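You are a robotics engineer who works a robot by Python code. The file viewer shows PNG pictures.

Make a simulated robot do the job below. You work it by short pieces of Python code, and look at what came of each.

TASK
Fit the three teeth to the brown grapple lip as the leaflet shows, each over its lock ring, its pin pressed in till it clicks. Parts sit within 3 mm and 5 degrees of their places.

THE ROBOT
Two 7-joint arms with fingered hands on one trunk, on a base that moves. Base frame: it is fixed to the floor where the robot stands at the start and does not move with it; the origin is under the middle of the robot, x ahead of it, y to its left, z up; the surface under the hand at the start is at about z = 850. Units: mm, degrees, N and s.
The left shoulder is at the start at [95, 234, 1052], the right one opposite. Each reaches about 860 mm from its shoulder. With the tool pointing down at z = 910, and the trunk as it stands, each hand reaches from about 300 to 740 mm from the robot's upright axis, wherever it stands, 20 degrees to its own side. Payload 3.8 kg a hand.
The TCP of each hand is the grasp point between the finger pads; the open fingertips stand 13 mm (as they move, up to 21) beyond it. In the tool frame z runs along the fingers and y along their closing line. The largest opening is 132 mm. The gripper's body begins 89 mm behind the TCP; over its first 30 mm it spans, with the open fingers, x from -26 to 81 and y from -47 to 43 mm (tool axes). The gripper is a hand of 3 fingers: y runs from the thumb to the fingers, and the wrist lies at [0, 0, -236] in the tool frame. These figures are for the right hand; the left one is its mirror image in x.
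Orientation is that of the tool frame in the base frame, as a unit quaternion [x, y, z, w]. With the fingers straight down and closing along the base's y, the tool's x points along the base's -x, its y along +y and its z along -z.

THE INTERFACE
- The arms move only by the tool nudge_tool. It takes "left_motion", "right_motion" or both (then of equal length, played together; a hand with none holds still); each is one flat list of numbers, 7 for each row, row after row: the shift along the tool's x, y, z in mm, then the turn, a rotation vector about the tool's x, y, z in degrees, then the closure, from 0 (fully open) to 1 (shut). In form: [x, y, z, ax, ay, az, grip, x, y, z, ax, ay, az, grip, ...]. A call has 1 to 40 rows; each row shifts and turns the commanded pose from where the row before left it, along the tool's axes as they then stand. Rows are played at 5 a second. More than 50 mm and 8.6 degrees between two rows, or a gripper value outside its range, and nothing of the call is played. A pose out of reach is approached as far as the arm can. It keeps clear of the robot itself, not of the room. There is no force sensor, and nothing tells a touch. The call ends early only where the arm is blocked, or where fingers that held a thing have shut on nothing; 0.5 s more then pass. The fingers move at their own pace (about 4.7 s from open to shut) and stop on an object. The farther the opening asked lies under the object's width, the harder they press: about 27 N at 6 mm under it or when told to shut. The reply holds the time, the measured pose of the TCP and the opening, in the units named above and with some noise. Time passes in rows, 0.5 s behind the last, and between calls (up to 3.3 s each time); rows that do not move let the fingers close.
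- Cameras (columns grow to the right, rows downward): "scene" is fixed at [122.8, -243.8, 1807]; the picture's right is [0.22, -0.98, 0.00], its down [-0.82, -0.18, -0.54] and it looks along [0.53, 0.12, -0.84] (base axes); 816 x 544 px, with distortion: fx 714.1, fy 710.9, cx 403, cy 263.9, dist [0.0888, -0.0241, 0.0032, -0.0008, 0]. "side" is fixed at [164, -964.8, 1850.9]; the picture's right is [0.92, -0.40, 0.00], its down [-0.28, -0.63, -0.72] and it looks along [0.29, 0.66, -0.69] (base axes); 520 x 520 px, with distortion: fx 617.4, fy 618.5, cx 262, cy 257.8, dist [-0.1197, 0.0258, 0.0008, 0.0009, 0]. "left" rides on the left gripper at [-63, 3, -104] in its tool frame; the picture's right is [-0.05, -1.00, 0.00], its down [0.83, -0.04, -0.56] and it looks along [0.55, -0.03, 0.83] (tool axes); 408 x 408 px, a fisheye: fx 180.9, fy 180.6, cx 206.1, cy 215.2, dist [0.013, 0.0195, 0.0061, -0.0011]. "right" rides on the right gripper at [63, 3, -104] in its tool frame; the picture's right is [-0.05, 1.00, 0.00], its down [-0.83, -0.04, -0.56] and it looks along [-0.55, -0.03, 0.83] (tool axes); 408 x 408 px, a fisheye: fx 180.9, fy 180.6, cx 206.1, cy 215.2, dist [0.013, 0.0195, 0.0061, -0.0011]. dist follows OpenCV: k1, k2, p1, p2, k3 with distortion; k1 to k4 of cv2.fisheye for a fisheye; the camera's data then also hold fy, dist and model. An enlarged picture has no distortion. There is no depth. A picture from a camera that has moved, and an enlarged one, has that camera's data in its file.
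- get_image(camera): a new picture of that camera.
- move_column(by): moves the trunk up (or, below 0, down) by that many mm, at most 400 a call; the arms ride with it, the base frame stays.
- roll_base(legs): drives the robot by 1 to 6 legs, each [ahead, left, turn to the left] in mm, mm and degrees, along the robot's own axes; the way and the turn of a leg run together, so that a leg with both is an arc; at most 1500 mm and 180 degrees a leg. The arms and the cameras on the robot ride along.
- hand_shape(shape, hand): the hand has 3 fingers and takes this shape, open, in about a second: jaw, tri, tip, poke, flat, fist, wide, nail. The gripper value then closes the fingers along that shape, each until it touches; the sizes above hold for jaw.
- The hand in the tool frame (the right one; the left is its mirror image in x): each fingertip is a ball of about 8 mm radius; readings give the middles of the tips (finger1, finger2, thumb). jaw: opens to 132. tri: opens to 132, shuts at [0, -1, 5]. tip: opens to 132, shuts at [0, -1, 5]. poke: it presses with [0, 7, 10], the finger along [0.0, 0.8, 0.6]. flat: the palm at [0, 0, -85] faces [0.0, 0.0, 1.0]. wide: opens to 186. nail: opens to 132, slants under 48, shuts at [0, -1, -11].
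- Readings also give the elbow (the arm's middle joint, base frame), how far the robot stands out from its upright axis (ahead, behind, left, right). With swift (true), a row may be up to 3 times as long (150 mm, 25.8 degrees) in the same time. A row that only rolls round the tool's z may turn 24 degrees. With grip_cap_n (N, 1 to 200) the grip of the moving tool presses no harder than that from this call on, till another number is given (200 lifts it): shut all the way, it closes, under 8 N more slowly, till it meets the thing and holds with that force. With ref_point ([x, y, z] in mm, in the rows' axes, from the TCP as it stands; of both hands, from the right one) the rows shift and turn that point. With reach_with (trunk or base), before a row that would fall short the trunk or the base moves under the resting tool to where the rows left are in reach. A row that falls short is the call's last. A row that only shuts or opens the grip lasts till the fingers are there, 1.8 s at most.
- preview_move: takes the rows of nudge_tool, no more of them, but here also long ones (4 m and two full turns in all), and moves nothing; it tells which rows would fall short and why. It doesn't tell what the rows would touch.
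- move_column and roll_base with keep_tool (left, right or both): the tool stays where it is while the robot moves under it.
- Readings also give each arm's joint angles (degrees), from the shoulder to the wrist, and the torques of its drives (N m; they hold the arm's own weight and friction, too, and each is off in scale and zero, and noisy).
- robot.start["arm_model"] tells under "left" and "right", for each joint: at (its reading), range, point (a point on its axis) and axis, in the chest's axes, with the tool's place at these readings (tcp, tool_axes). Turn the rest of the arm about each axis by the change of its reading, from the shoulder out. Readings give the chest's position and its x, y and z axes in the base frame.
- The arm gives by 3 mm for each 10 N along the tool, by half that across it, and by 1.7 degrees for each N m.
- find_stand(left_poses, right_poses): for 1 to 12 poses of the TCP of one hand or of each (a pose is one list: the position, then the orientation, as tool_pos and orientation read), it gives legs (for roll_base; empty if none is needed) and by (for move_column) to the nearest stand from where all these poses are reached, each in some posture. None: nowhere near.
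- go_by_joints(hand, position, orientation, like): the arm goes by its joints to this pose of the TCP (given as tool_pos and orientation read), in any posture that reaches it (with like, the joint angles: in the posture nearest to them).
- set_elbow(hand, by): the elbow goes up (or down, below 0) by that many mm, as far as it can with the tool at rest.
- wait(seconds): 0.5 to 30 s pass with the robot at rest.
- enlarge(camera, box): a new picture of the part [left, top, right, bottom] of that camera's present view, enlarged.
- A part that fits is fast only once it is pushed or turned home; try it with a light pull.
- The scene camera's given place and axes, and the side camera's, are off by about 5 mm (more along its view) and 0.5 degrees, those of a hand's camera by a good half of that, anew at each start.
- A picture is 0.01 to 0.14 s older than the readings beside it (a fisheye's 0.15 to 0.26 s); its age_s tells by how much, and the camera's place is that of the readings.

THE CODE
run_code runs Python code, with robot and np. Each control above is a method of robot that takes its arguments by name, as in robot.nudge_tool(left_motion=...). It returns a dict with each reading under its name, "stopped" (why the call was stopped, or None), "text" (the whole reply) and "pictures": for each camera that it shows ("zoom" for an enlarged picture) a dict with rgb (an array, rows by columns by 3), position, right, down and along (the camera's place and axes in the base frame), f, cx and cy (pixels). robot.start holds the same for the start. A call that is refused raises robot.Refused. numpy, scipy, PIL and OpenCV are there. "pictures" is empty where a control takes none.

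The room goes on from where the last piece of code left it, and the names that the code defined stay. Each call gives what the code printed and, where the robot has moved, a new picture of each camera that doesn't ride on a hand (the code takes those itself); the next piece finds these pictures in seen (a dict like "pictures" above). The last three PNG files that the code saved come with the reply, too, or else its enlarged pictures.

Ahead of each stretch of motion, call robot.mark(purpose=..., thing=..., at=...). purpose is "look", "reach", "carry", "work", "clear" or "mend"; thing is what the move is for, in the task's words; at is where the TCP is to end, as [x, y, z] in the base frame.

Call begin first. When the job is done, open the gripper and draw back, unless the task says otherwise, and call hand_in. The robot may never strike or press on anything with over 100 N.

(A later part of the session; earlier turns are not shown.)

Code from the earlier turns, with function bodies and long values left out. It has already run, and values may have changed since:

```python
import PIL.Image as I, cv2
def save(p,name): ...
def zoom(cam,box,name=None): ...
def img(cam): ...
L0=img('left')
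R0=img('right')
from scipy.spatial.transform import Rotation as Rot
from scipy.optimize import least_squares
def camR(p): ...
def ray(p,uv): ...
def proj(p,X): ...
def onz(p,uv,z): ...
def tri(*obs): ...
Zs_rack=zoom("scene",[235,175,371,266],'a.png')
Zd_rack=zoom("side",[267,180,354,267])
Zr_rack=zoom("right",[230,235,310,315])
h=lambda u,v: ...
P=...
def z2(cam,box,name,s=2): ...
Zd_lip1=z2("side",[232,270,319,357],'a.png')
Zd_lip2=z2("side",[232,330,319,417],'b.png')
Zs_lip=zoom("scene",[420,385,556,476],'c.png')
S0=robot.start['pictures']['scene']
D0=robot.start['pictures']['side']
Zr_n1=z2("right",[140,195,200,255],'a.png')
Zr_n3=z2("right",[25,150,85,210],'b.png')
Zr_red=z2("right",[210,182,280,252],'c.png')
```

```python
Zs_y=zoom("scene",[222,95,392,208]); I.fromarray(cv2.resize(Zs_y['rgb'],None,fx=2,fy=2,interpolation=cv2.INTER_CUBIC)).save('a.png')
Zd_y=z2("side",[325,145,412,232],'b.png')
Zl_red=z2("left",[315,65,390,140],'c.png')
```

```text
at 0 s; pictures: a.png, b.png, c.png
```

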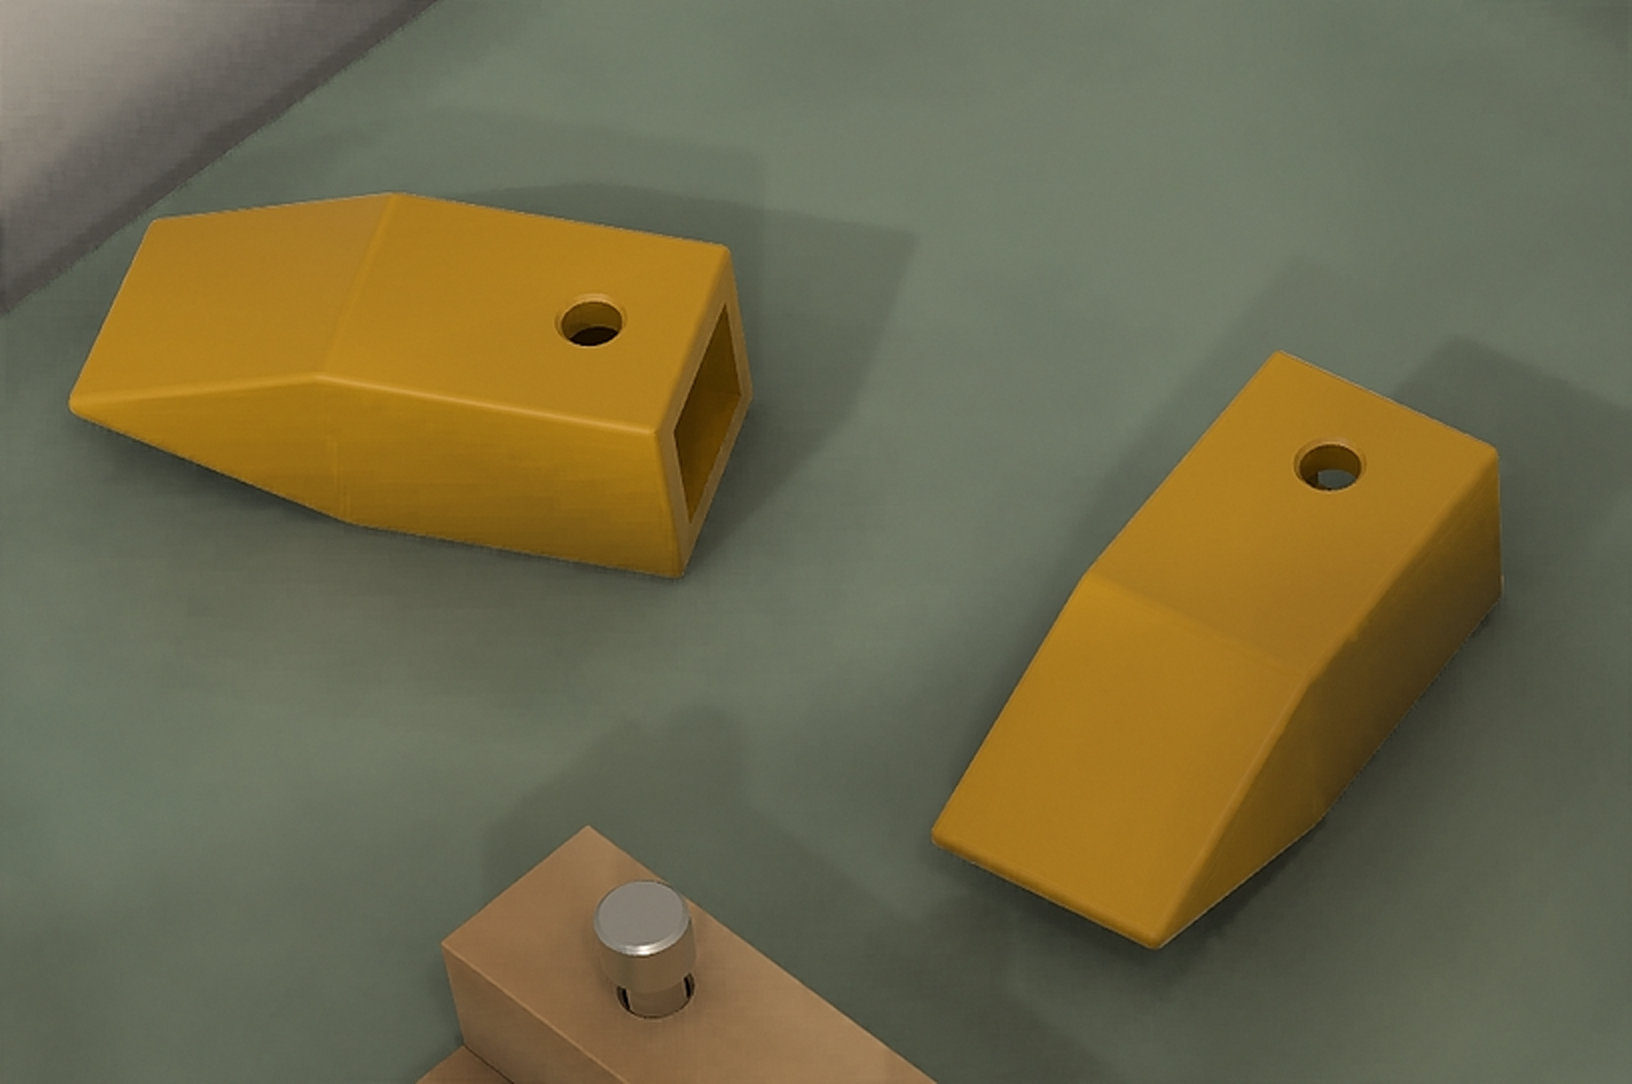

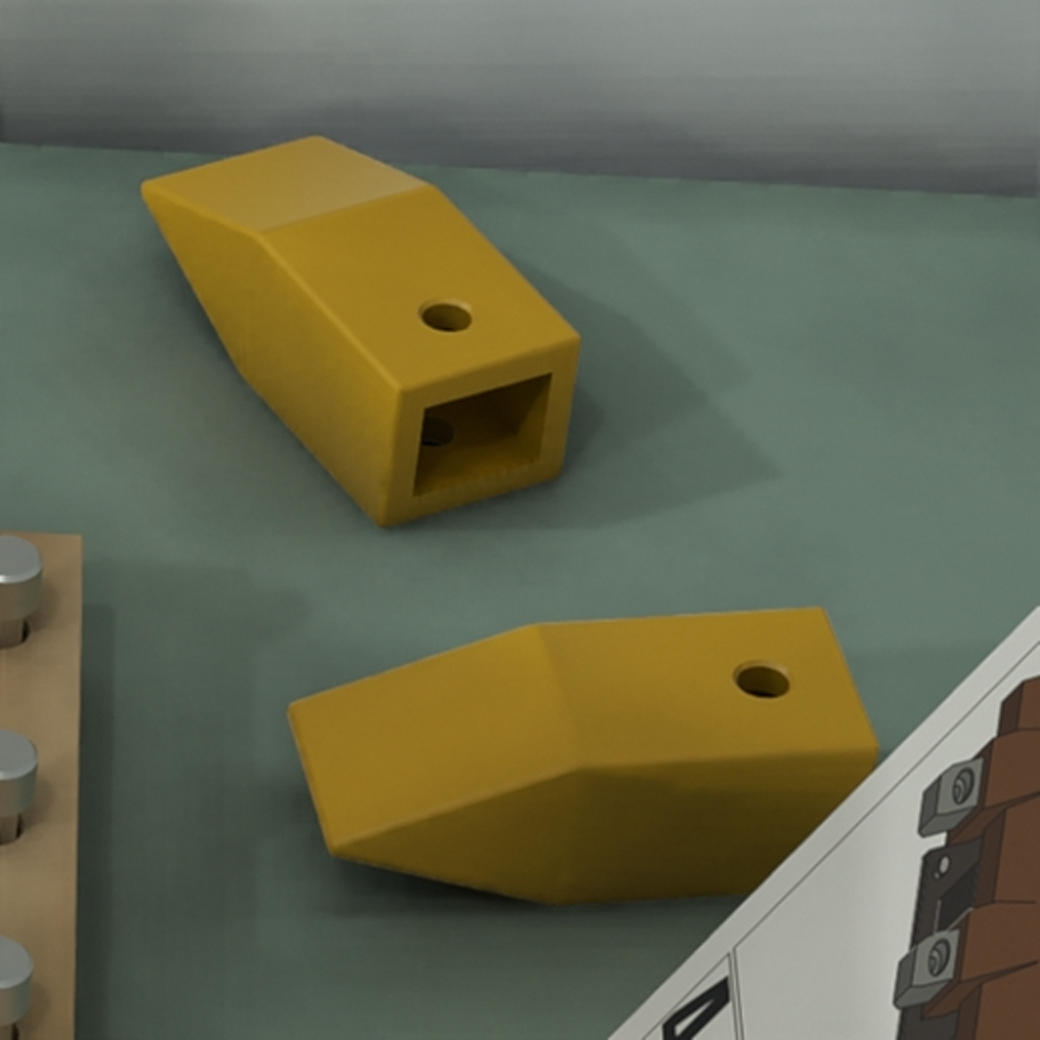

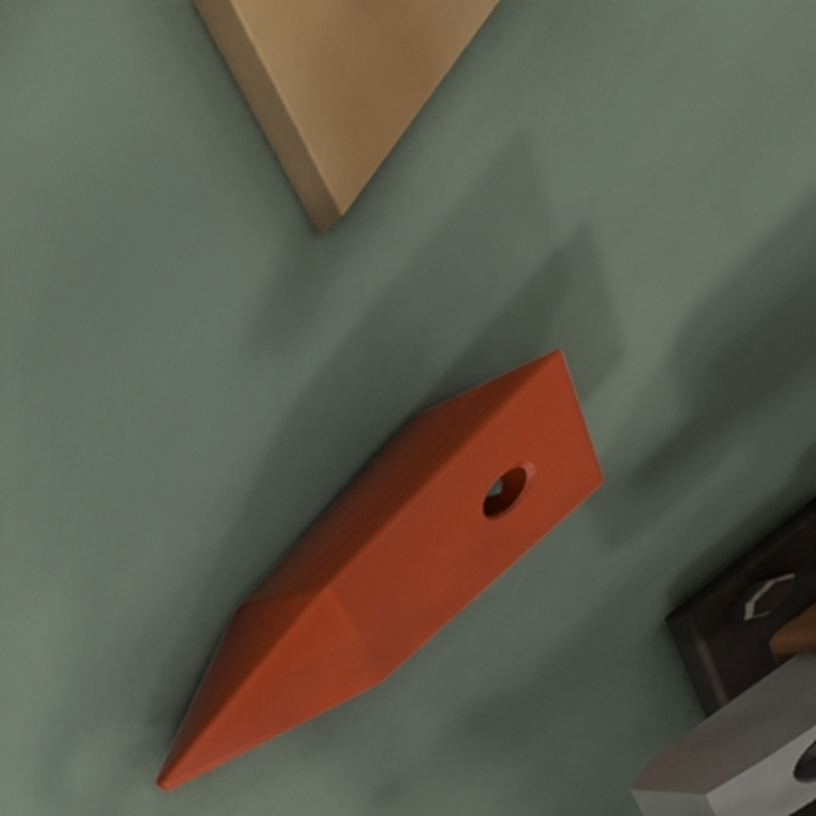

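```python
def tipsW(r,hand):
    R=Rot.from_quat(r[hand+'_orientation']).as_matrix(); return np.array(r[hand+'_tool_pos'])+np.array(r[hand+'_fingertips'])@R.T
def drawballs(z,pts,s=2,rad=8):
    im=cv2.resize(z['rgb'],None,fx=s,fy=s,interpolation=cv2.INTER_CUBIC).copy()
    for X in pts:
        d=X-z['position'];d/=np.linalg.norm(d);a=np.cross(d,[0,0,1.]);a/=np.linalg.norm(a);b=np.cross(d,a)
        t=np.linspace(0,2*np.pi,60);C=X+rad*(np.outer(np.cos(t),a)+np.outer(np.sin(t),b))
        uv=(proj(z,C)+0.5)*s-0.5
        cv2.polylines(im,[np.round(uv*16).astype(np.int32)],True,(255,0,0),1,cv2.LINE_AA,4)
    return im
tp=np.vstack([tipsW(robot.start,'left'),tipsW(robot.start,'right')])
Zs_rh=zoom("scene",[280,345,450,458]); I.fromarray(drawballs(Zs_rh,tp)).save('a.png')
Zs_lh=zoom("scene",[40,270,210,383]); I.fromarray(drawballs(Zs_lh,tp)).save('b.png')
Zd_h=zoom("side",[125,135,230,240]); I.fromarray(drawballs(Zd_h,tp)).save('c.png')
```

```text
at 0 s; pictures: a.png, b.png, c.png
```

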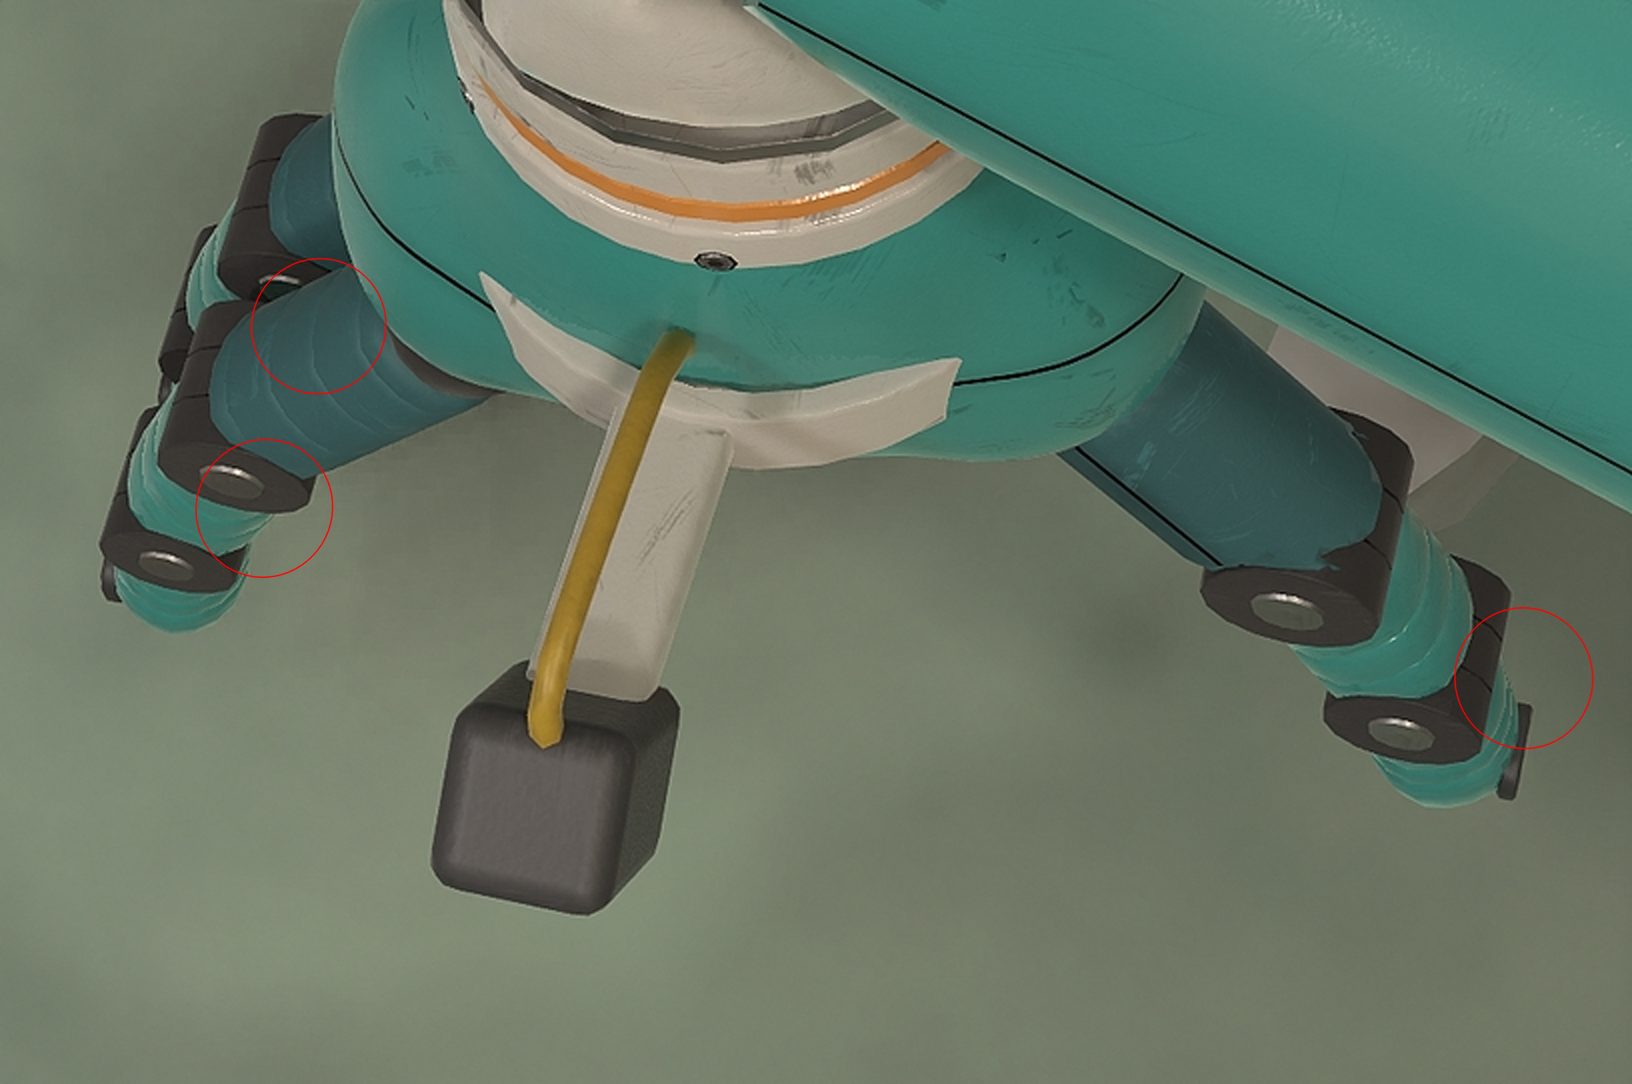

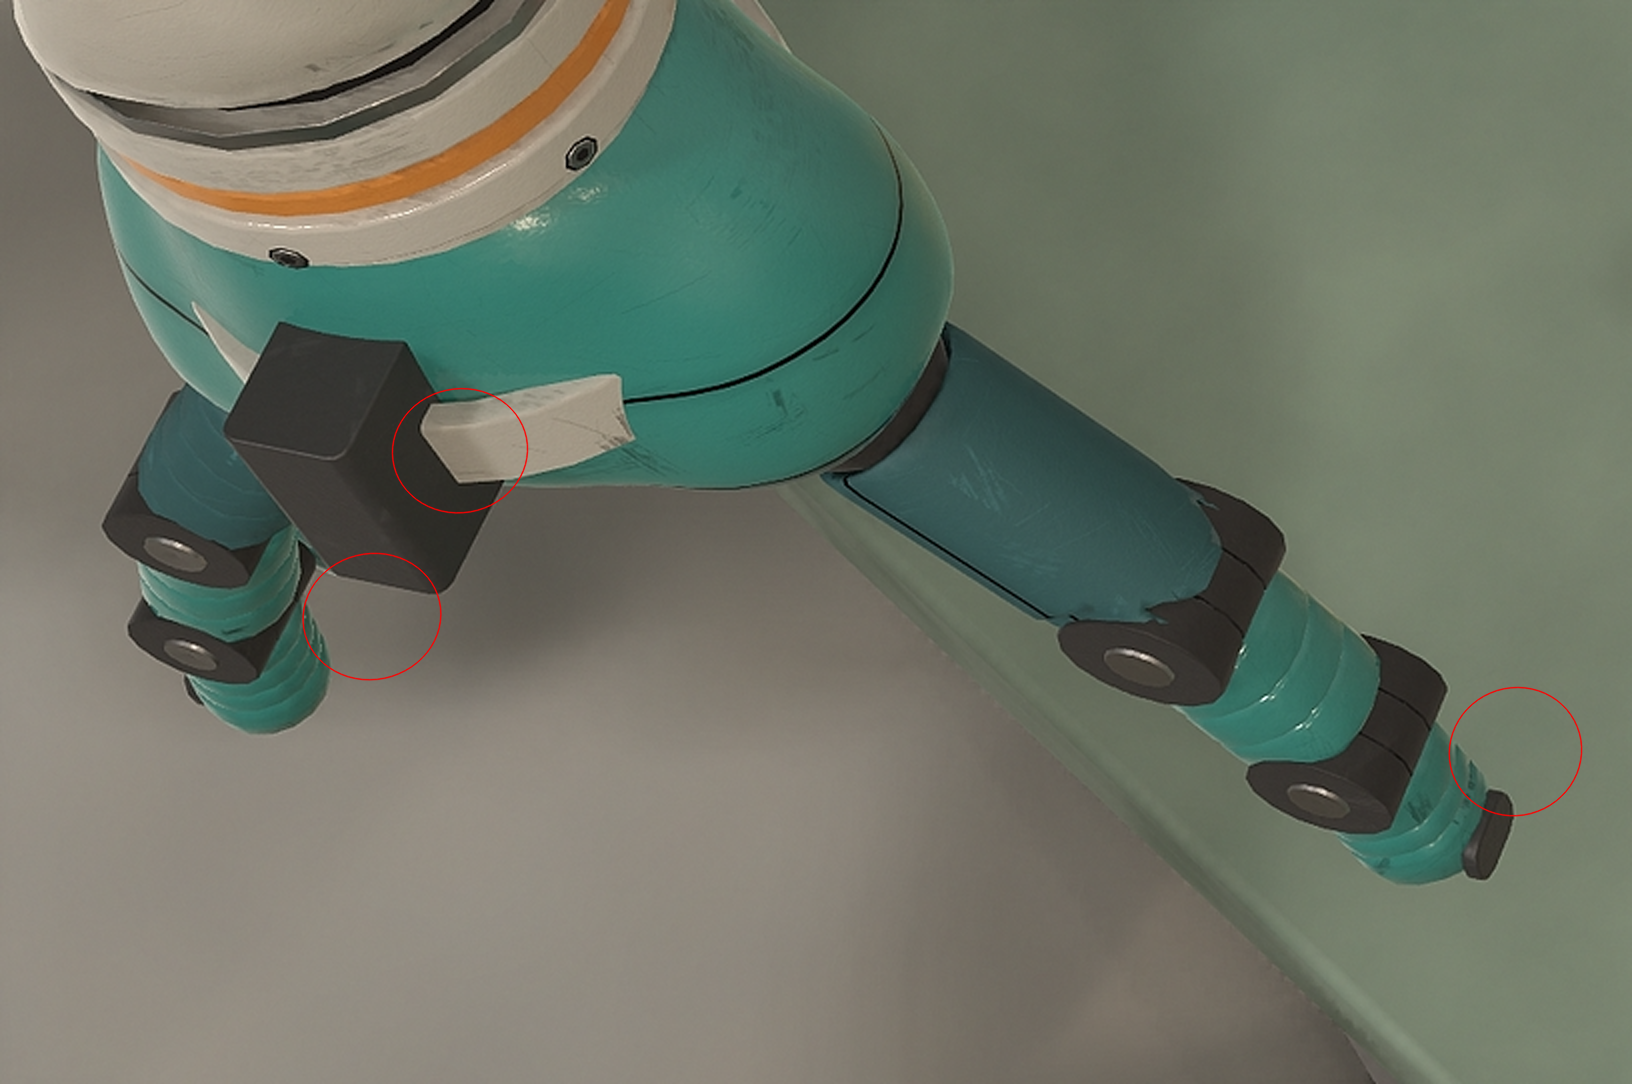

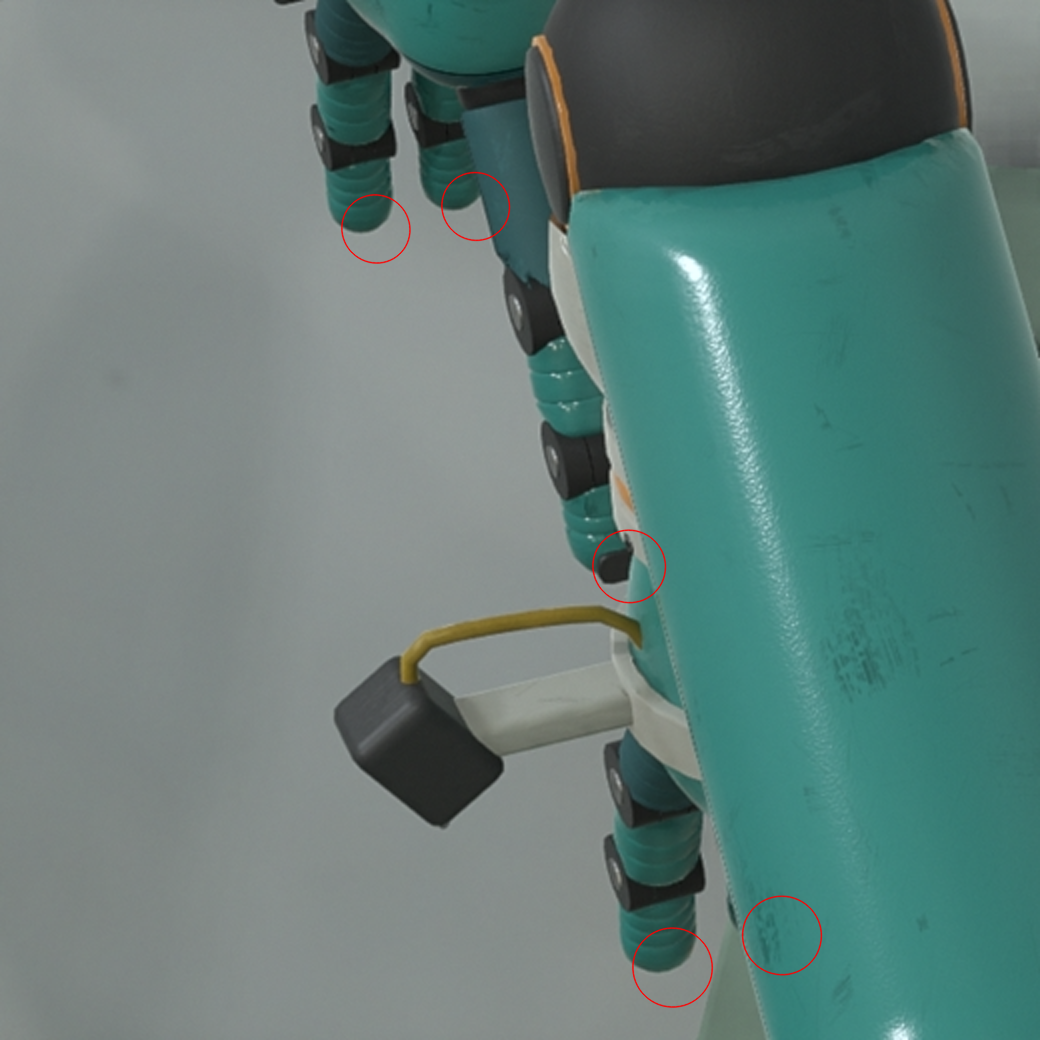

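```python
for n,z in list(globals().items()):
    if isinstance(z,dict) and 'rgb' in z and n[:3] in('Zs_','Zd_','Zr_','Zl_'):
        z['cam']={'s':'scene','d':'side','r':'right','l':'left'}[n[1]]; z['stop']=0
S0['cam']='scene';D0['cam']='side';L0['cam']='left';R0['cam']='right'
for z in (S0,D0,L0,R0): z['stop']=0
P['c6'].append((Zl_red,h(341,215))); P['c6b'].append((Zl_red,h(322,233)))
P['y1hole']=[(Zs_y,h(591.5,320)),(Zd_y,h(446,315))]
P['y2hole']=[(Zs_y,h(1330,464)),(Zd_y,h(762,679)),(Zr_rack,h(240,729))]
P['y1cavTL']=[(Zs_y,h(674,432)),(Zd_y,h(425,408))]
P['y1cavTR']=[(Zs_y,h(727,302)),(Zd_y,h(552,373))]
P['y1cavBL']=[(Zs_y,h(690,528)),(Zd_y,h(414,497))]
P['y1cavBR']=[(Zs_y,h(741,398)),(Zd_y,h(540,460))]
P['redhole']=[(Zr_red,h(293,639)),(Zl_red,h(509,490)),(Zd_rack,h(82,1018)),]
P['n1hole']=[(Zr_n1,h(392,468)),(Zd_lip1,h(446.5,280))]
P['n3hole']=[(Zr_n3,h(359,430)),(Zd_lip2,h(323,654))]
P['n2hole']=[(Zs_lip,(475,267)),(Zd_lip1,h(387.5,790))]
P['n1FR']=[(Zr_n1,h(364,246)),(Zd_lip1,h(287,339)),(Zl_red,h(707,795))]
P['n1FL']=[(Zr_n1,h(584,331)),(Zd_lip1,h(301,225))]
P['n1FRb']=[(Zr_n1,h(396,162)),(Zd_lip1,h(288,407))]
P['n1FR'].pop()
P['n3FR']=[(Zr_n3,h(272,272)),(Zd_lip2,h(140,727))]
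P['n3FL']=[(Zr_n3,h(438,336)),(Zd_lip2,h(160,579))]
P['n3FRb']=[(Zr_n3,h(367,254)),(Zd_lip2,h(142,794))]
P['n2FR']=[(Zs_lip,(449,404)),(Zd_lip1,h(217,857))]
P['n2FRb']=[(Zs_lip,(438,431)),(Zd_lip1,h(219,925))]
P['lf1']=[(S0,(476,74)),(D0,(435,172))];P['lf2']=[(S0,(762,237)),(D0,(469,334))];P['lf3']=[(S0,(403,248)),(D0,(349,258))];P['lf4']=[(S0,(635,411)),(D0,(353,418))]
KN=[(Zs_rh,h(178,565),tp[3]),(Zs_rh,h(1443,738),tp[5]),(Zs_lh,h(263,672),tp[1]),(Zs_lh,h(1414,822),tp[2]),
    (Zd_h,h(359,199),tp[1]),(Zd_h,h(452,177),tp[0]),(Zd_h,h(604,537),tp[2]),(Zd_h,h(658,934),tp[3])]
CAMS=['scene','side','left','right']
CAL={c:np.zeros(6) for c in CAMS}; STOP={}
def cor(p,cal=None,stop=None):
    cal=CAL if cal is None else cal; stop=STOP if stop is None else stop
    d=cal[p['cam']]+stop.get((p['cam'],p['stop']),0)
    R=p.get('_R')
    if R is None: R=p['_R']=camR(p)
    R2=Rot.from_rotvec(np.radians(d[3:])).as_matrix()@R
    q=dict(p);q.pop('_R');q['position']=p['position']+R.T@d[:3];q['right'],q['down'],q['along']=R2
    return q
SAMEZ=[['pinA','pinB','pinC'],['ringA','ringB','ringC'],['c1','c2','c4','c5'],['c3','c6'],['y1hole','y2hole','redhole'],['n1hole','n2hole','n3hole']]
X3={}
def BA(verbose=True,stopsig=(0.3,0.06)):
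    names=list(P); stops=sorted({(p['cam'],p['stop']) for v in P.values() for p,_ in v if p['cam'] in('left','right')})
    obs=[(p,uv,i,None) for i,n in enumerate(names) for p,uv in P[n]]+[(p,uv,-1,X) for p,uv,X in KN]
    R=np.array([camR(o[0]) for o in obs]);O=np.array([o[0]['position'] for o in obs])
    Dc=np.array([camR(o[0])@ray(o[0],o[1])[1] for o in obs])
    ci=np.array([CAMS.index(o[0]['cam']) for o in obs]);si=np.array([stops.index((o[0]['cam'],o[0]['stop'])) if (o[0]['cam'],o[0]['stop']) in stops else -1 for o in obs])
    pi=np.array([o[2] for o in obs]);XK=np.array([o[3] if o[3] is not None else np.zeros(3) for o in obs]);F=np.array([o[0]['f'] for o in obs])
    x0=np.concatenate([np.concatenate([CAL[c] for c in CAMS]),np.zeros(6*len(stops))]+[tri(*[(cor(p),uv) for p,uv in P[n]])[0] for n in names])
    ns=len(stops)
    def err(x):
        cal=x[:24].reshape(4,6);st=np.vstack([x[24:24+6*ns].reshape(-1,6),np.zeros(6)]);X=x[24+6*ns:].reshape(-1,3)
        d=cal[ci]+st[si];R2=Rot.from_rotvec(np.radians(d[:,3:])).as_matrix()@R
        o=O+np.einsum('nji,nj->ni',R,d[:,:3]);dw=np.einsum('nji,nj->ni',R2,Dc)
        v=np.where(pi[:,None]>=0,X[pi],XK)-o;dist=np.linalg.norm(v,axis=1)
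        return v-dw*np.sum(v*dw,1)[:,None],dist,cal,st,X
    def res(x):
        e,dist,cal,st,X=err(x)
        sig=np.where(pi>=0,np.hypot(dist/F*0.7,0.1),0.9)
        r=[(e/sig[:,None]).ravel(),(cal[:2]/[5,5,8,.5,.5,.5]).ravel(),(cal[2:]/[2.5,2.5,3.5,.3,.3,.3]).ravel(),(st[:-1]/np.repeat(stopsig,3)).ravel()]
        for g in SAMEZ:
            zz=np.array([X[names.index(n),2] for n in g if n in names]); r.append((zz-zz.mean())/0.15)
        return np.concatenate(r)
    s=least_squares(res,x0,loss='soft_l1',f_scale=2.5)
    e,dist,cal,st,X=err(s.x)
    sd=np.sqrt(np.diag(np.linalg.inv(s.jac.T@s.jac)))[24+6*ns:].reshape(-1,3)
    for i,c in enumerate(CAMS): CAL[c]=cal[i].copy(); print(c,cal[i])
    for i,k in enumerate(stops): STOP[k]=st[i].copy()
    if verbose:
        for k in stops: print(k,STOP[k])
    en=np.linalg.norm(e,axis=1)
    for i,n in enumerate(names):
        X3[n]=X[i].copy()
        if verbose is True or (verbose and n in verbose): print(n,X[i],'sd',sd[i],'res',en[pi==i])
    print('known',en[pi<0])
BA()
```

```text
scene [ 1.49  0.95  4.59 -0.49 -0.57 -0.05]
side [-1.15  1.37 -9.9   0.27 -0.27 -0.08]
left [-0.94  0.9   5.72  0.19  0.17  0.01]
right [-0.34  0.09  0.54 -0.14 -0.31  0.03]
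('left', 0) [-0.01  0.01  0.04  0.01  0.01  0.  ]
('right', 0) [-0.    0.    0.   -0.01 -0.01  0.  ]
pinA [799.49  79.05 905.35] sd [1.7  1.35 1.48] res [0.1  0.23]
pinB [767.77  21.98 905.36] sd [1.6  1.22 1.48] res [0.12 0.25 0.29]
pinC [735.96 -35.   905.37] sd [1.51 1.11 1.48] res [0.03 0.06 0.07]
ringA [758.09 101.71 865.18] sd [1.6  1.41 1.55] res [0.05 0.14]
ringB [729.88  47.4  865.18] sd [1.51 1.28 1.55] res [0.1  0.12 0.59]
ringC [702.34  -0.28 865.2 ] sd [1.43 1.18 1.55] res [0.15 0.32 0.74]
pegA [745.12 110.34 861.07] sd [1.6  1.46 1.66] res [0.05 0.1 ]
pegB [712.99  52.84 861.56] sd [1.48 1.29 1.61] res [0.07 0.14 0.46]
c1 [831.74 101.17 885.39] sd [1.84 1.5  1.55] res [0.14 0.3 ]
c2 [801.13 117.88 885.39] sd [1.72 1.47 1.54] res [0.03 0.08]
c3 [739.92 152.44 856.96] sd [1.57 1.52 1.59] res [0.04 0.08]
c4 [704.   -57.02 885.38] sd [1.48 1.17 1.54] res [0.27 0.61]
c5 [734.5  -73.46 885.39] sd [1.6  1.2  1.55] res [0.14 0.37]
c6 [642.74 -22.83 856.97] sd [1.29 1.19 1.59] res [0.06 0.15 0.31]
c6b [642.95 -22.76 849.95] sd [1.32 1.22 1.68] res [0.13 0.31 0.42]
y1hole [942.15 134.61 890.03] sd [2.27 1.78 1.57] res [0.15 0.25]
y2hole [937.04  -4.91 890.06] sd [2.31 1.55 1.57] res [0.14 0.19 0.43]
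y1cavTL [926.29 115.23 881.92] sd [2.28 1.77 1.79] res [0.01 0.01]
y1cavTR [959.08 115.05 882.06] sd [2.42 1.84 1.82] res [0.1  0.14]
y1cavBL [926.56 115.44 856.47] sd [2.33 1.84 1.87] res [0.31 0.45]
y1cavBR [959.39 115.41 856.89] sd [2.46 1.9  1.91] res [0.29 0.41]
redhole [579.38 -92.99 890.04] sd [1.07 1.02 1.55] res [0.07 0.12 0.09]
n1hole [ 516.35 -206.33  937.74] sd [0.97 0.96 1.42] res [0.09 0.12]
n3hole [ 409.04 -399.02  937.79] sd [1.03 1.32 1.43] res [0.22 0.06]
n2hole [ 462.7  -302.53  937.77] sd [0.95 1.03 1.42] res [0.01 0.01]
n1FR [ 487.61 -205.08  934.54] sd [0.91 0.95 1.42] res [0.03 0.07]
n1FL [ 500.11 -182.22  934.83] sd [0.92 0.94 1.42] res [0.02 0.04]
n1FRb [ 487.7  -204.67  916.59] sd [0.92 0.96 1.47] res [0.1  0.18]
n3FR [ 379.99 -397.83  934.65] sd [1.02 1.34 1.55] res [0.19 0.05]
n3FL [ 392.78 -374.89  934.77] sd [0.99 1.27 1.53] res [0.06 0.02]
n3FRb [ 379.96 -397.82  916.93] sd [1.03 1.35 1.6 ] res [0.22 0.06]
n2FR [ 433.67 -301.55  934.46] sd [0.93 1.02 1.48] res [0.01 0.02]
n2FRb [ 433.85 -301.27  916.56] sd [0.95 1.05 1.53] res [0.05 0.09]
lf1 [ 892.24 -188.96 1119.27] sd [3.17 1.6  2.62] res [0.27 0.58]
lf2 [ 695.55 -556.84 1113.49] sd [2.32 1.99 2.45] res [0.87 1.34]
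lf3 [ 759.44 -116.59  861.39] sd [2.79 1.86 3.6 ] res [0.72 1.57]
lf4 [ 561.26 -486.57  858.04] sd [2.05 2.03 3.22] res [0.48 0.79]
known [0.67 0.25 0.77 1.4  0.96 0.65 1.07 0.89]
at 0 s; pictures: none, as the robot has not moved
```

```python
ang=-np.degrees(np.arctan2(*(X3['n1hole']-X3['n3hole'])[:2])); print(ang)
U=np.array([np.cos(np.radians(ang)),np.sin(np.radians(ang)),0]);W=np.array([-U[1],U[0],0]);Z=np.array([0,0,1.])
uw=lambda X:np.array([X@U,X@W,X[2]])
def Rdown(yaw): return Rot.from_euler('z',yaw,degrees=True)*Rot.from_quat([0,1,0,0])
zt=890.05
for nm,z,pts in [('y1',Zs_y,[(391,192),(729,245),(661,434),(321,378)]),('y2',Zs_y,[(1087,573),(1278,349),(1499,449),(1308,682)]),('red',Zr_red,[(562,515),(341,754),(117,659),(322,398)])]:
    Q=np.array([onz(cor(z),h(*p),zt) for p in pts]);print(nm,Q,np.linalg.norm(Q-np.roll(Q,-1,0),axis=1))
    for a,b in((0,1),(3,2)): d=Q[b]-Q[a];print(np.degrees(np.arctan2(d[1],d[0])))
    print('hole to mouth',np.linalg.norm((Q[1]+Q[2])/2-X3[nm+'hole']))
print('tips',tri((cor(Zs_y),h(70,405)),(cor(Zd_y),h(141,187))),tri((cor(Zs_y),h(932,836)),(cor(Zd_y),h(288,710))),tri((cor(Zs_y),h(1156,945)),(cor(Zd_y),h(332,852))))
for k in X3: print(k,uw(X3[k]))
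for uv in [(215,408),(355,540),(160,355),(95,218),(200,138),(329,53)]: print(uw(onz(cor(S0),uv,849)))
pose=lambda X,yaw:[*map(float,X),*map(float,Rdown(yaw).as_quat())]
PL=[pose(X3['ringA']-15*Z,ang),pose(X3['n3hole']+70*Z,ang),pose(X3['n1hole']+70*Z,ang),pose(X3['n3hole']-90*U-10*Z,ang),pose([942,160,872],-90),pose([912,3,872],-17),pose([942,160,980],-90),pose(X3['redhole']-22*U-18*Z,ang),pose(X3['n1hole']-90*U-10*Z,ang)]
print(robot.find_stand(left_poses=PL)['text'])
```

```text
-29.11332876614215
y1 [[965.19 180.36 890.05]
 [965.78 115.72 890.05]
 [918.23 114.18 890.05]
 [918.02 178.07 890.05]] [64.64 47.58 63.88 47.22]
-89.47132289320571
-89.81217977873185
hole to mouth 19.65594103358252
y2 [[902.71  30.89 890.05]
 [962.44  11.1  890.05]
 [947.33 -33.63 890.05]
 [886.56 -13.47 890.05]] [62.92 47.2  64.02 47.21]
-18.333336080988136
-18.348292723469203
hole to mouth 18.937132733788026
red [[ 554.79  -49.61  890.05]
 [ 607.27  -83.04  890.05]
 [ 582.33 -123.38  890.05]
 [ 529.23  -90.56  890.05]] [62.23 47.42 62.42 48.28]
-32.49798904817005
-31.70967590377339
hole to mouth 18.500262211012924
tips (array([919.12, 230.36, 869.52]), [0.24, 0.24]) (array([854.48,  47.66, 869.59]), [0.21, 0.21]) (array([839.62,   3.03, 869.25]), [0.11, 0.11])
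pinA [660.02 458.05 905.35]
pinB [660.07 392.75 905.36]
pinC [660.   327.49 905.37]
ringA [612.83 457.69 865.18]
ringB [614.61 396.52 865.18]
ringC [613.74 341.47 865.2 ]
pegA [597.29 458.93 861.07]
pegB [597.21 393.06 861.56]
c1 [677.43 493.06 885.39]
c2 [642.56 492.77 885.39]
c3 [572.27 493.18 856.96]
c4 [642.79 292.71 885.38]
c5 [677.45 293.19 885.39]
c6 [572.65 292.77 856.97]
c6b [572.8  292.94 849.95]
y1hole [757.63 575.99 890.03]
y2hole [821.05 451.61 890.06]
y1cavTL [753.2  551.35 881.92]
y1cavTR [781.93 567.14 882.06]
y1cavBL [753.34 551.66 856.47]
y1cavBR [782.03 567.61 856.89]
redhole [551.42 200.65 890.04]
n1hole [551.5   70.96 937.74]
n3hole [ 551.5  -149.59  937.79]
n2hole [551.43 -39.19 937.77]
n1FR [525.78  58.07 934.54]
n1FL [525.59  84.12 934.83]
n1FRb [525.66  58.47 916.59]
n3FR [ 525.54 -162.69  934.65]
n3FL [ 525.55 -136.42  934.77]
n3FRb [ 525.52 -162.7   916.93]
n2FR [525.6  -52.45 934.46]
n2FRb [525.62 -52.12 916.56]
lf1 [ 871.45  269.02 1119.27]
lf2 [ 878.6  -148.08 1113.49]
lf3 [720.22 267.64 861.39]
lf4 [ 727.08 -152.03  858.04]
[348.27 289.85 849.  ]
[349.77  23.25 849.  ]
[349.86 412.16 849.  ]
[437.78 688.71 849.  ]
[666.07 701.06 849.  ]
[980.75 688.65 849.  ]
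legs: [[225.0, 75.0, 0.0], [0.0, 0.0, -60.0]]
by: 100.0
at 0 s; pictures: scene, side
```

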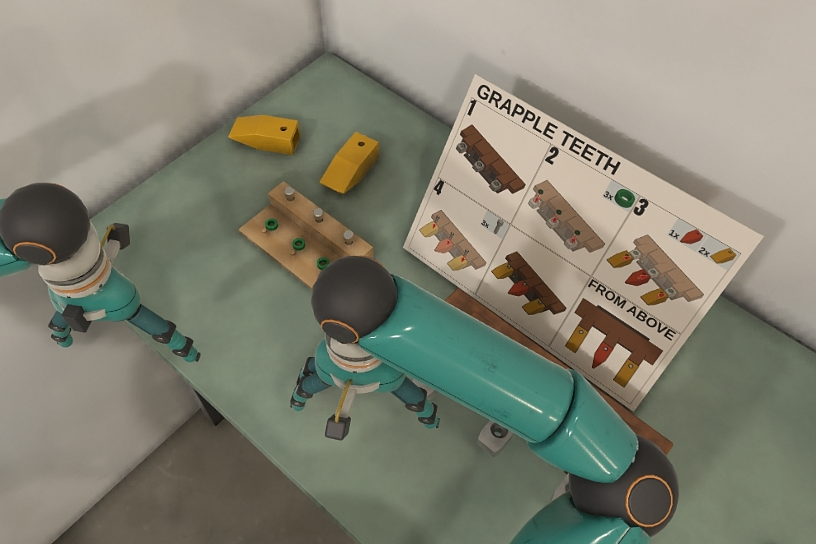

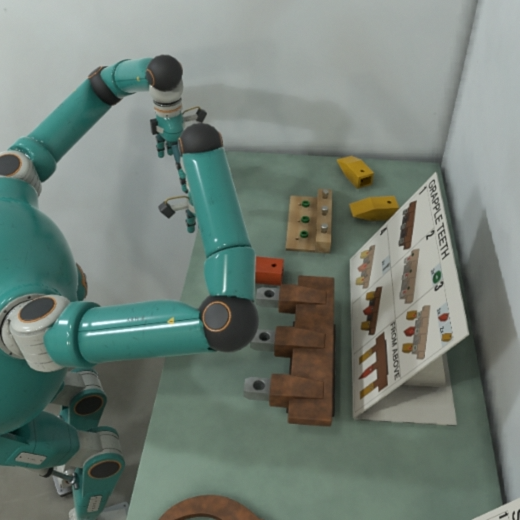

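```python
AM=robot.start['arm_model']
def fk(hand,q):
    m=AM[hand];R=np.eye(3);t=np.zeros(3);pts=[];axs=[]
    for i in range(7):
        p=np.array(m['point'][i]);a=np.array(m['axis'][i]);a=a/np.linalg.norm(a)
        pts.append(R@p+t);axs.append(R@a)
        Ri=cv2.Rodrigues(a*np.radians(q[i]-m['at'][i]))[0]
        t=t+R@(p-Ri@p);R=R@Ri
    return R@np.array(m['tcp'])+t,R@np.array(m['tool_axes']).T,np.array(pts),np.array(axs)
C0=np.array(robot.start['chest position']);CA0=np.array(robot.start['chest axes']).T
p,R,pts,_=fk('left',AM['left']['at']);print(C0+CA0@p,CA0@R,C0+pts@CA0.T)
def ik(hand,X,Rw,C,CA,q0,wmid=0.05):
    rg=np.array(AM[hand]['range']);Xc=CA.T@(X-C);Rc=CA.T@Rw
    def res(q):
        p,R,_,_=fk(hand,q);mg=np.minimum(q-rg[:,0],rg[:,1]-q)
        return np.r_[p-Xc,np.degrees(Rot.from_matrix(R@Rc.T).as_rotvec())*4,wmid*np.maximum(0,30-mg),0.002*(q-q0)]
    s=least_squares(res,np.clip(q0,rg[:,0]+1,rg[:,1]-1),bounds=(rg[:,0],rg[:,1]),max_nfev=60)
    return s.x,np.linalg.norm(s.fun[:6]),C+CA@fk(hand,s.x)[2][3]
names=['ringA','n3up','n1up','n3pre','y1','y2','y1up','red','n1pre']
for (bu,bw,hd,by) in [(160,175,-60,100),(120,130,-52,100),(120,130,-52,0)]:
    Rz=Rot.from_euler('z',hd,degrees=True).as_matrix();C=bu*U+bw*W+Rz@C0+by*Z;CA=Rz@CA0
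    print('stand',bu,bw,hd,by)
    for n,ps in zip(names,PL):
        q,e,el=ik('left',np.array(ps[:3]),Rot.from_quat(ps[3:]).as_matrix(),C,CA,np.array(AM['left']['at']))
        print('  ',n,q.round(0),round(e,1),uw(el).round(0))
z2("left",[130,150,330,350],'a.png');z2("side",[0,180,260,520],'b.png');z2("left",[60,170,200,310],'c.png');
```

```text
[ 442.26  148.7  1033.35] [[-1. -0.  0.]
 [-0.  1. -0.]
 [-0. -0. -1.]] [[  66.11  173.6  1034.55]
 [  95.85  233.3  1052.19]
 [ 170.96  290.7  1072.65]
 [ 359.09  402.5  1135.1 ]
 [ 403.25  328.4  1185.13]
 [ 442.25  148.8  1269.69]
 [ 442.25  148.8  1214.66]]
stand 160 175 -60 100
   ringA [ 77. 136. -91. 136. -87.  44. -41.] 0.0 [ 456.  595. 1301.]
   n3up [137.  30. -88.  78. -69.  85.  16.] 0.0 [ 608.  144. 1259.]
   n1up [131.  68. -80. 127. -71.  85.  28.] 0.0 [ 667.  346. 1259.]
   n3pre [126.  22. -81.  88. -83.  85.  34.] 0.0 [ 603.  113. 1186.]
   y1 [  87.  128.  -99.   93.  -61.   56. -144.] 0.0 [ 489.  602. 1263.]
   y2 [ 68. 114. -65.  98. -71.  63. -45.] 0.0 [ 556.  571. 1237.]
   y1up [ 101.  135.  -91.   92.  -68.   79. -142.] 0.0 [ 450.  617. 1262.]
   red [ 57.  60. -24. 144. -99. 115.  22.] 19.0 [622. 452. 989.]
   n1pre [118.  53. -76. 139. -86.  85.  53.] 0.0 [ 680.  274. 1185.]
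stand 120 130 -52 100
   ringA [ 88. 124. -90. 122. -83.  55. -50.] 0.0 [ 408.  594. 1256.]
   n3up [138.  28. -89.  74. -68.  85.   7.] 0.0 [ 561.  149. 1258.]
   n1up [132.  67. -83. 121. -71.  85.  15.] 0.0 [ 599.  366. 1260.]
   n3pre [126.  22. -81.  89. -83.  85.  26.] 0.0 [ 567.  129. 1186.]
   y1 [  91.  111.  -94.   74.  -62.   66. -150.] 0.0 [ 468.  576. 1219.]
   y2 [ 84.  98. -70.  79. -77.  74. -53.] 0.0 [ 522.  542. 1182.]
   y1up [ -29.  104.   52.   66.  -75.   89. -147.] 0.0 [ 446.  591. 1213.]
   red [ 81.  83. -55. 142. -96.  87.  12.] 0.0 [ 563.  497. 1129.]
   n1pre [116.  57. -76. 136. -86.  85.  38.] 0.0 [ 621.  323. 1185.]
stand 120 130 -52 0
   ringA [104. 132. -86. 123. -75.  75. -53.] 0.0 [ 363.  607. 1156.]
   n3up [148.  27. -89.  65. -60.  93.   1.] 0.0 [ 534.  147. 1211.]
   n1up [145.  68. -83. 113. -59.  93.   9.] 0.0 [ 575.  367. 1213.]
   n3pre [141.  25. -83.  85. -68.  86.  22.] 0.0 [ 547.  137. 1174.]
   y1 [ -24.  104.   47.   67.  -75.   89. -147.] 0.0 [ 446.  592. 1109.]
   y2 [114. 102. -89.  78. -74.  85. -54.] 0.0 [ 512.  541. 1124.]
   y1up [  43.  120.  -24.   60.  -61.   95. -153.] 0.0 [ 451.  560. 1176.]
   red [110.  91. -66. 141. -75.  87.  10.] 0.0 [ 552.  499. 1116.]
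   n1pre [135.  62. -76. 132. -66.  85.  32.] 0.0 [ 597.  337. 1176.]
at 0 s; pictures: a.png, b.png, c.png
```

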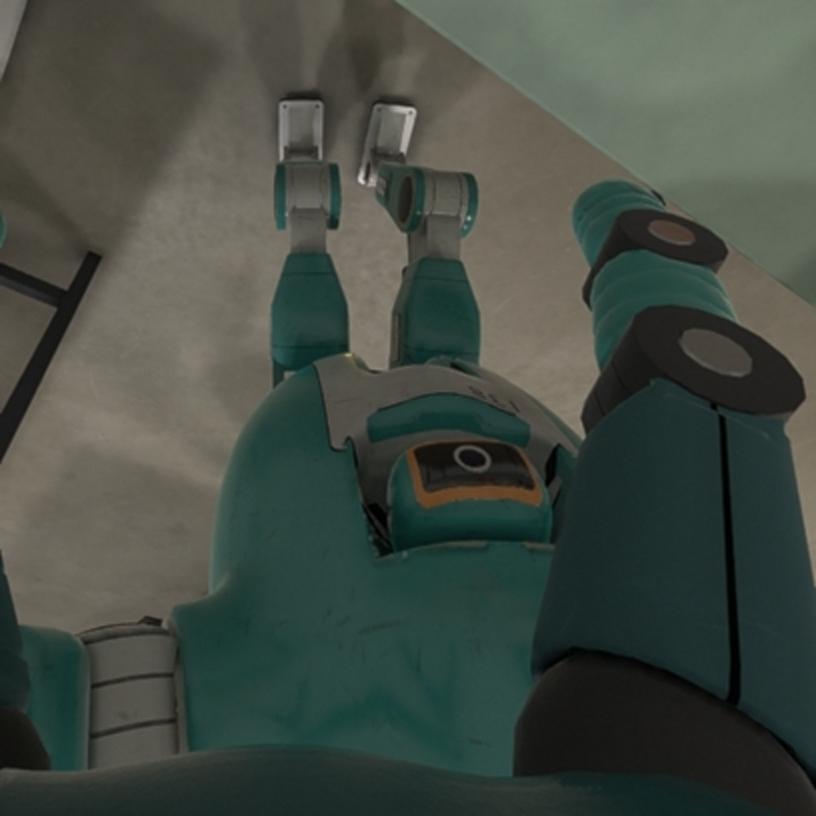

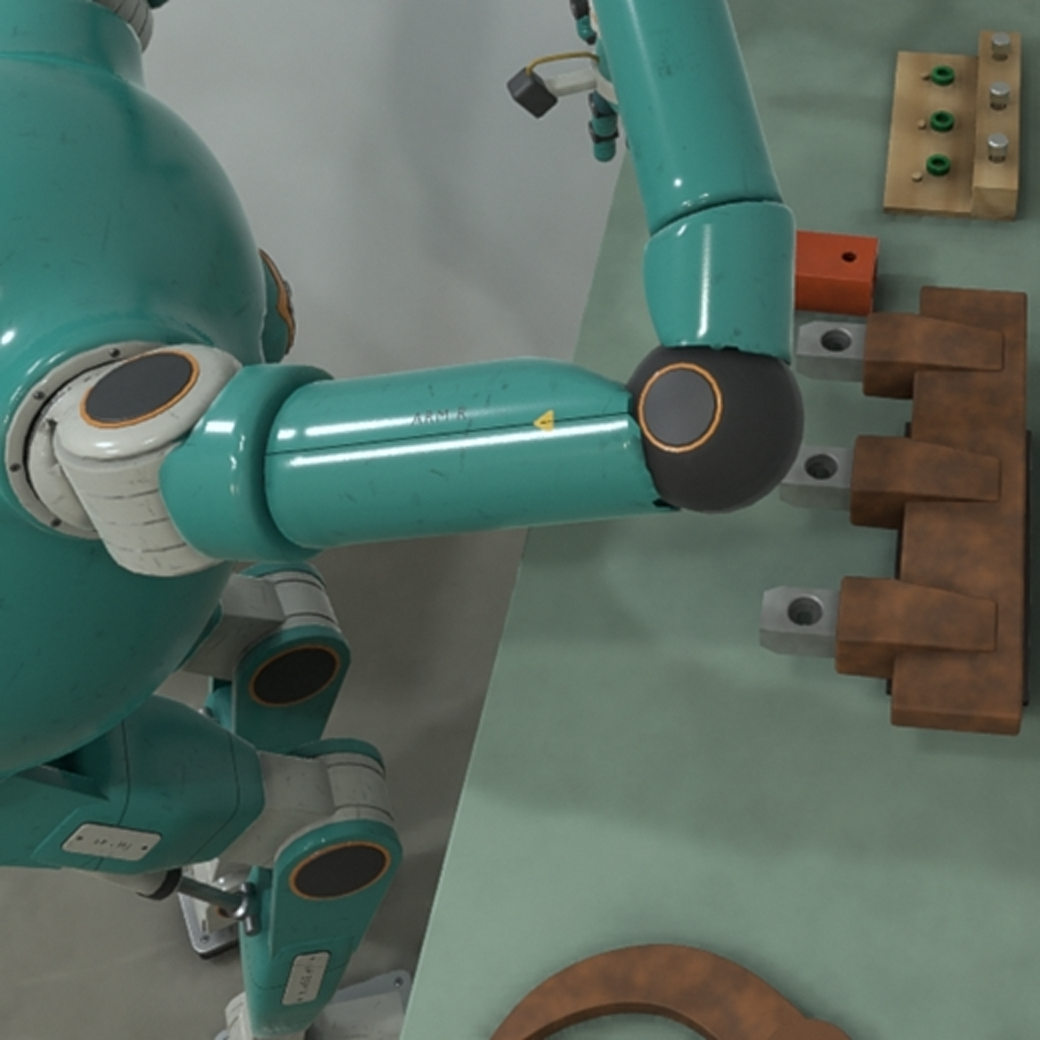

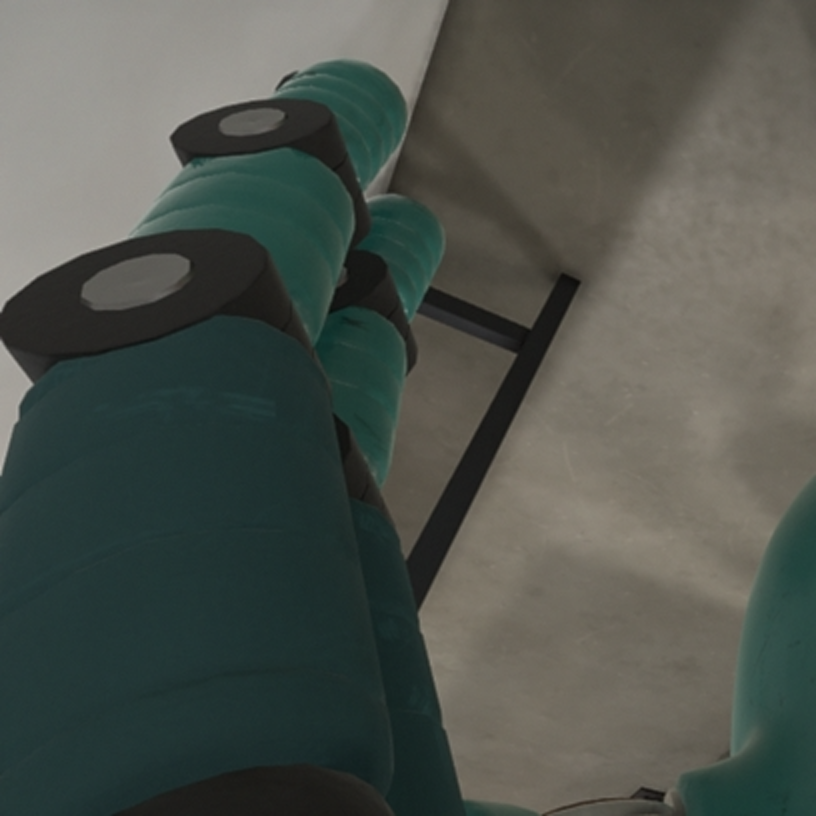

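```python
for uv in [(287,442),(232,575),(270,472),(228,452),(307,178),(228,370),(421,338),(485,342)]:
    print(uv,uw(onz(cor(L0),h(*uv),0)))
for uv in [(55,540),(195,415),(217,425)]: print(uv,uw(onz(cor(S0),uv,0)))
z2("left",[10,240,110,340],'a.png');z2("side",[100,400,330,520],'b.png');z2("right",[0,100,80,260],'c.png');
```

```text
(287, 442) [-598.38  374.87    0.  ]
(232, 575) [-1815.81   358.6      0.  ]
(270, 472) [-796.74  386.7     0.  ]
(228, 452) [-800.79  592.28    0.  ]
(307, 178) [309.59 711.95   0.  ]
(228, 370) [-416.8   698.82    0.  ]
(421, 338) [ 41.56 147.28   0.  ]
(485, 342) [146.17 -39.     0.  ]
(55, 540) [  4.92 713.27   0.  ]
(195, 415) [409.   708.56   0.  ]
(217, 425) [428.34 644.57   0.  ]
at 0 s; pictures: a.png, b.png, c.png
```

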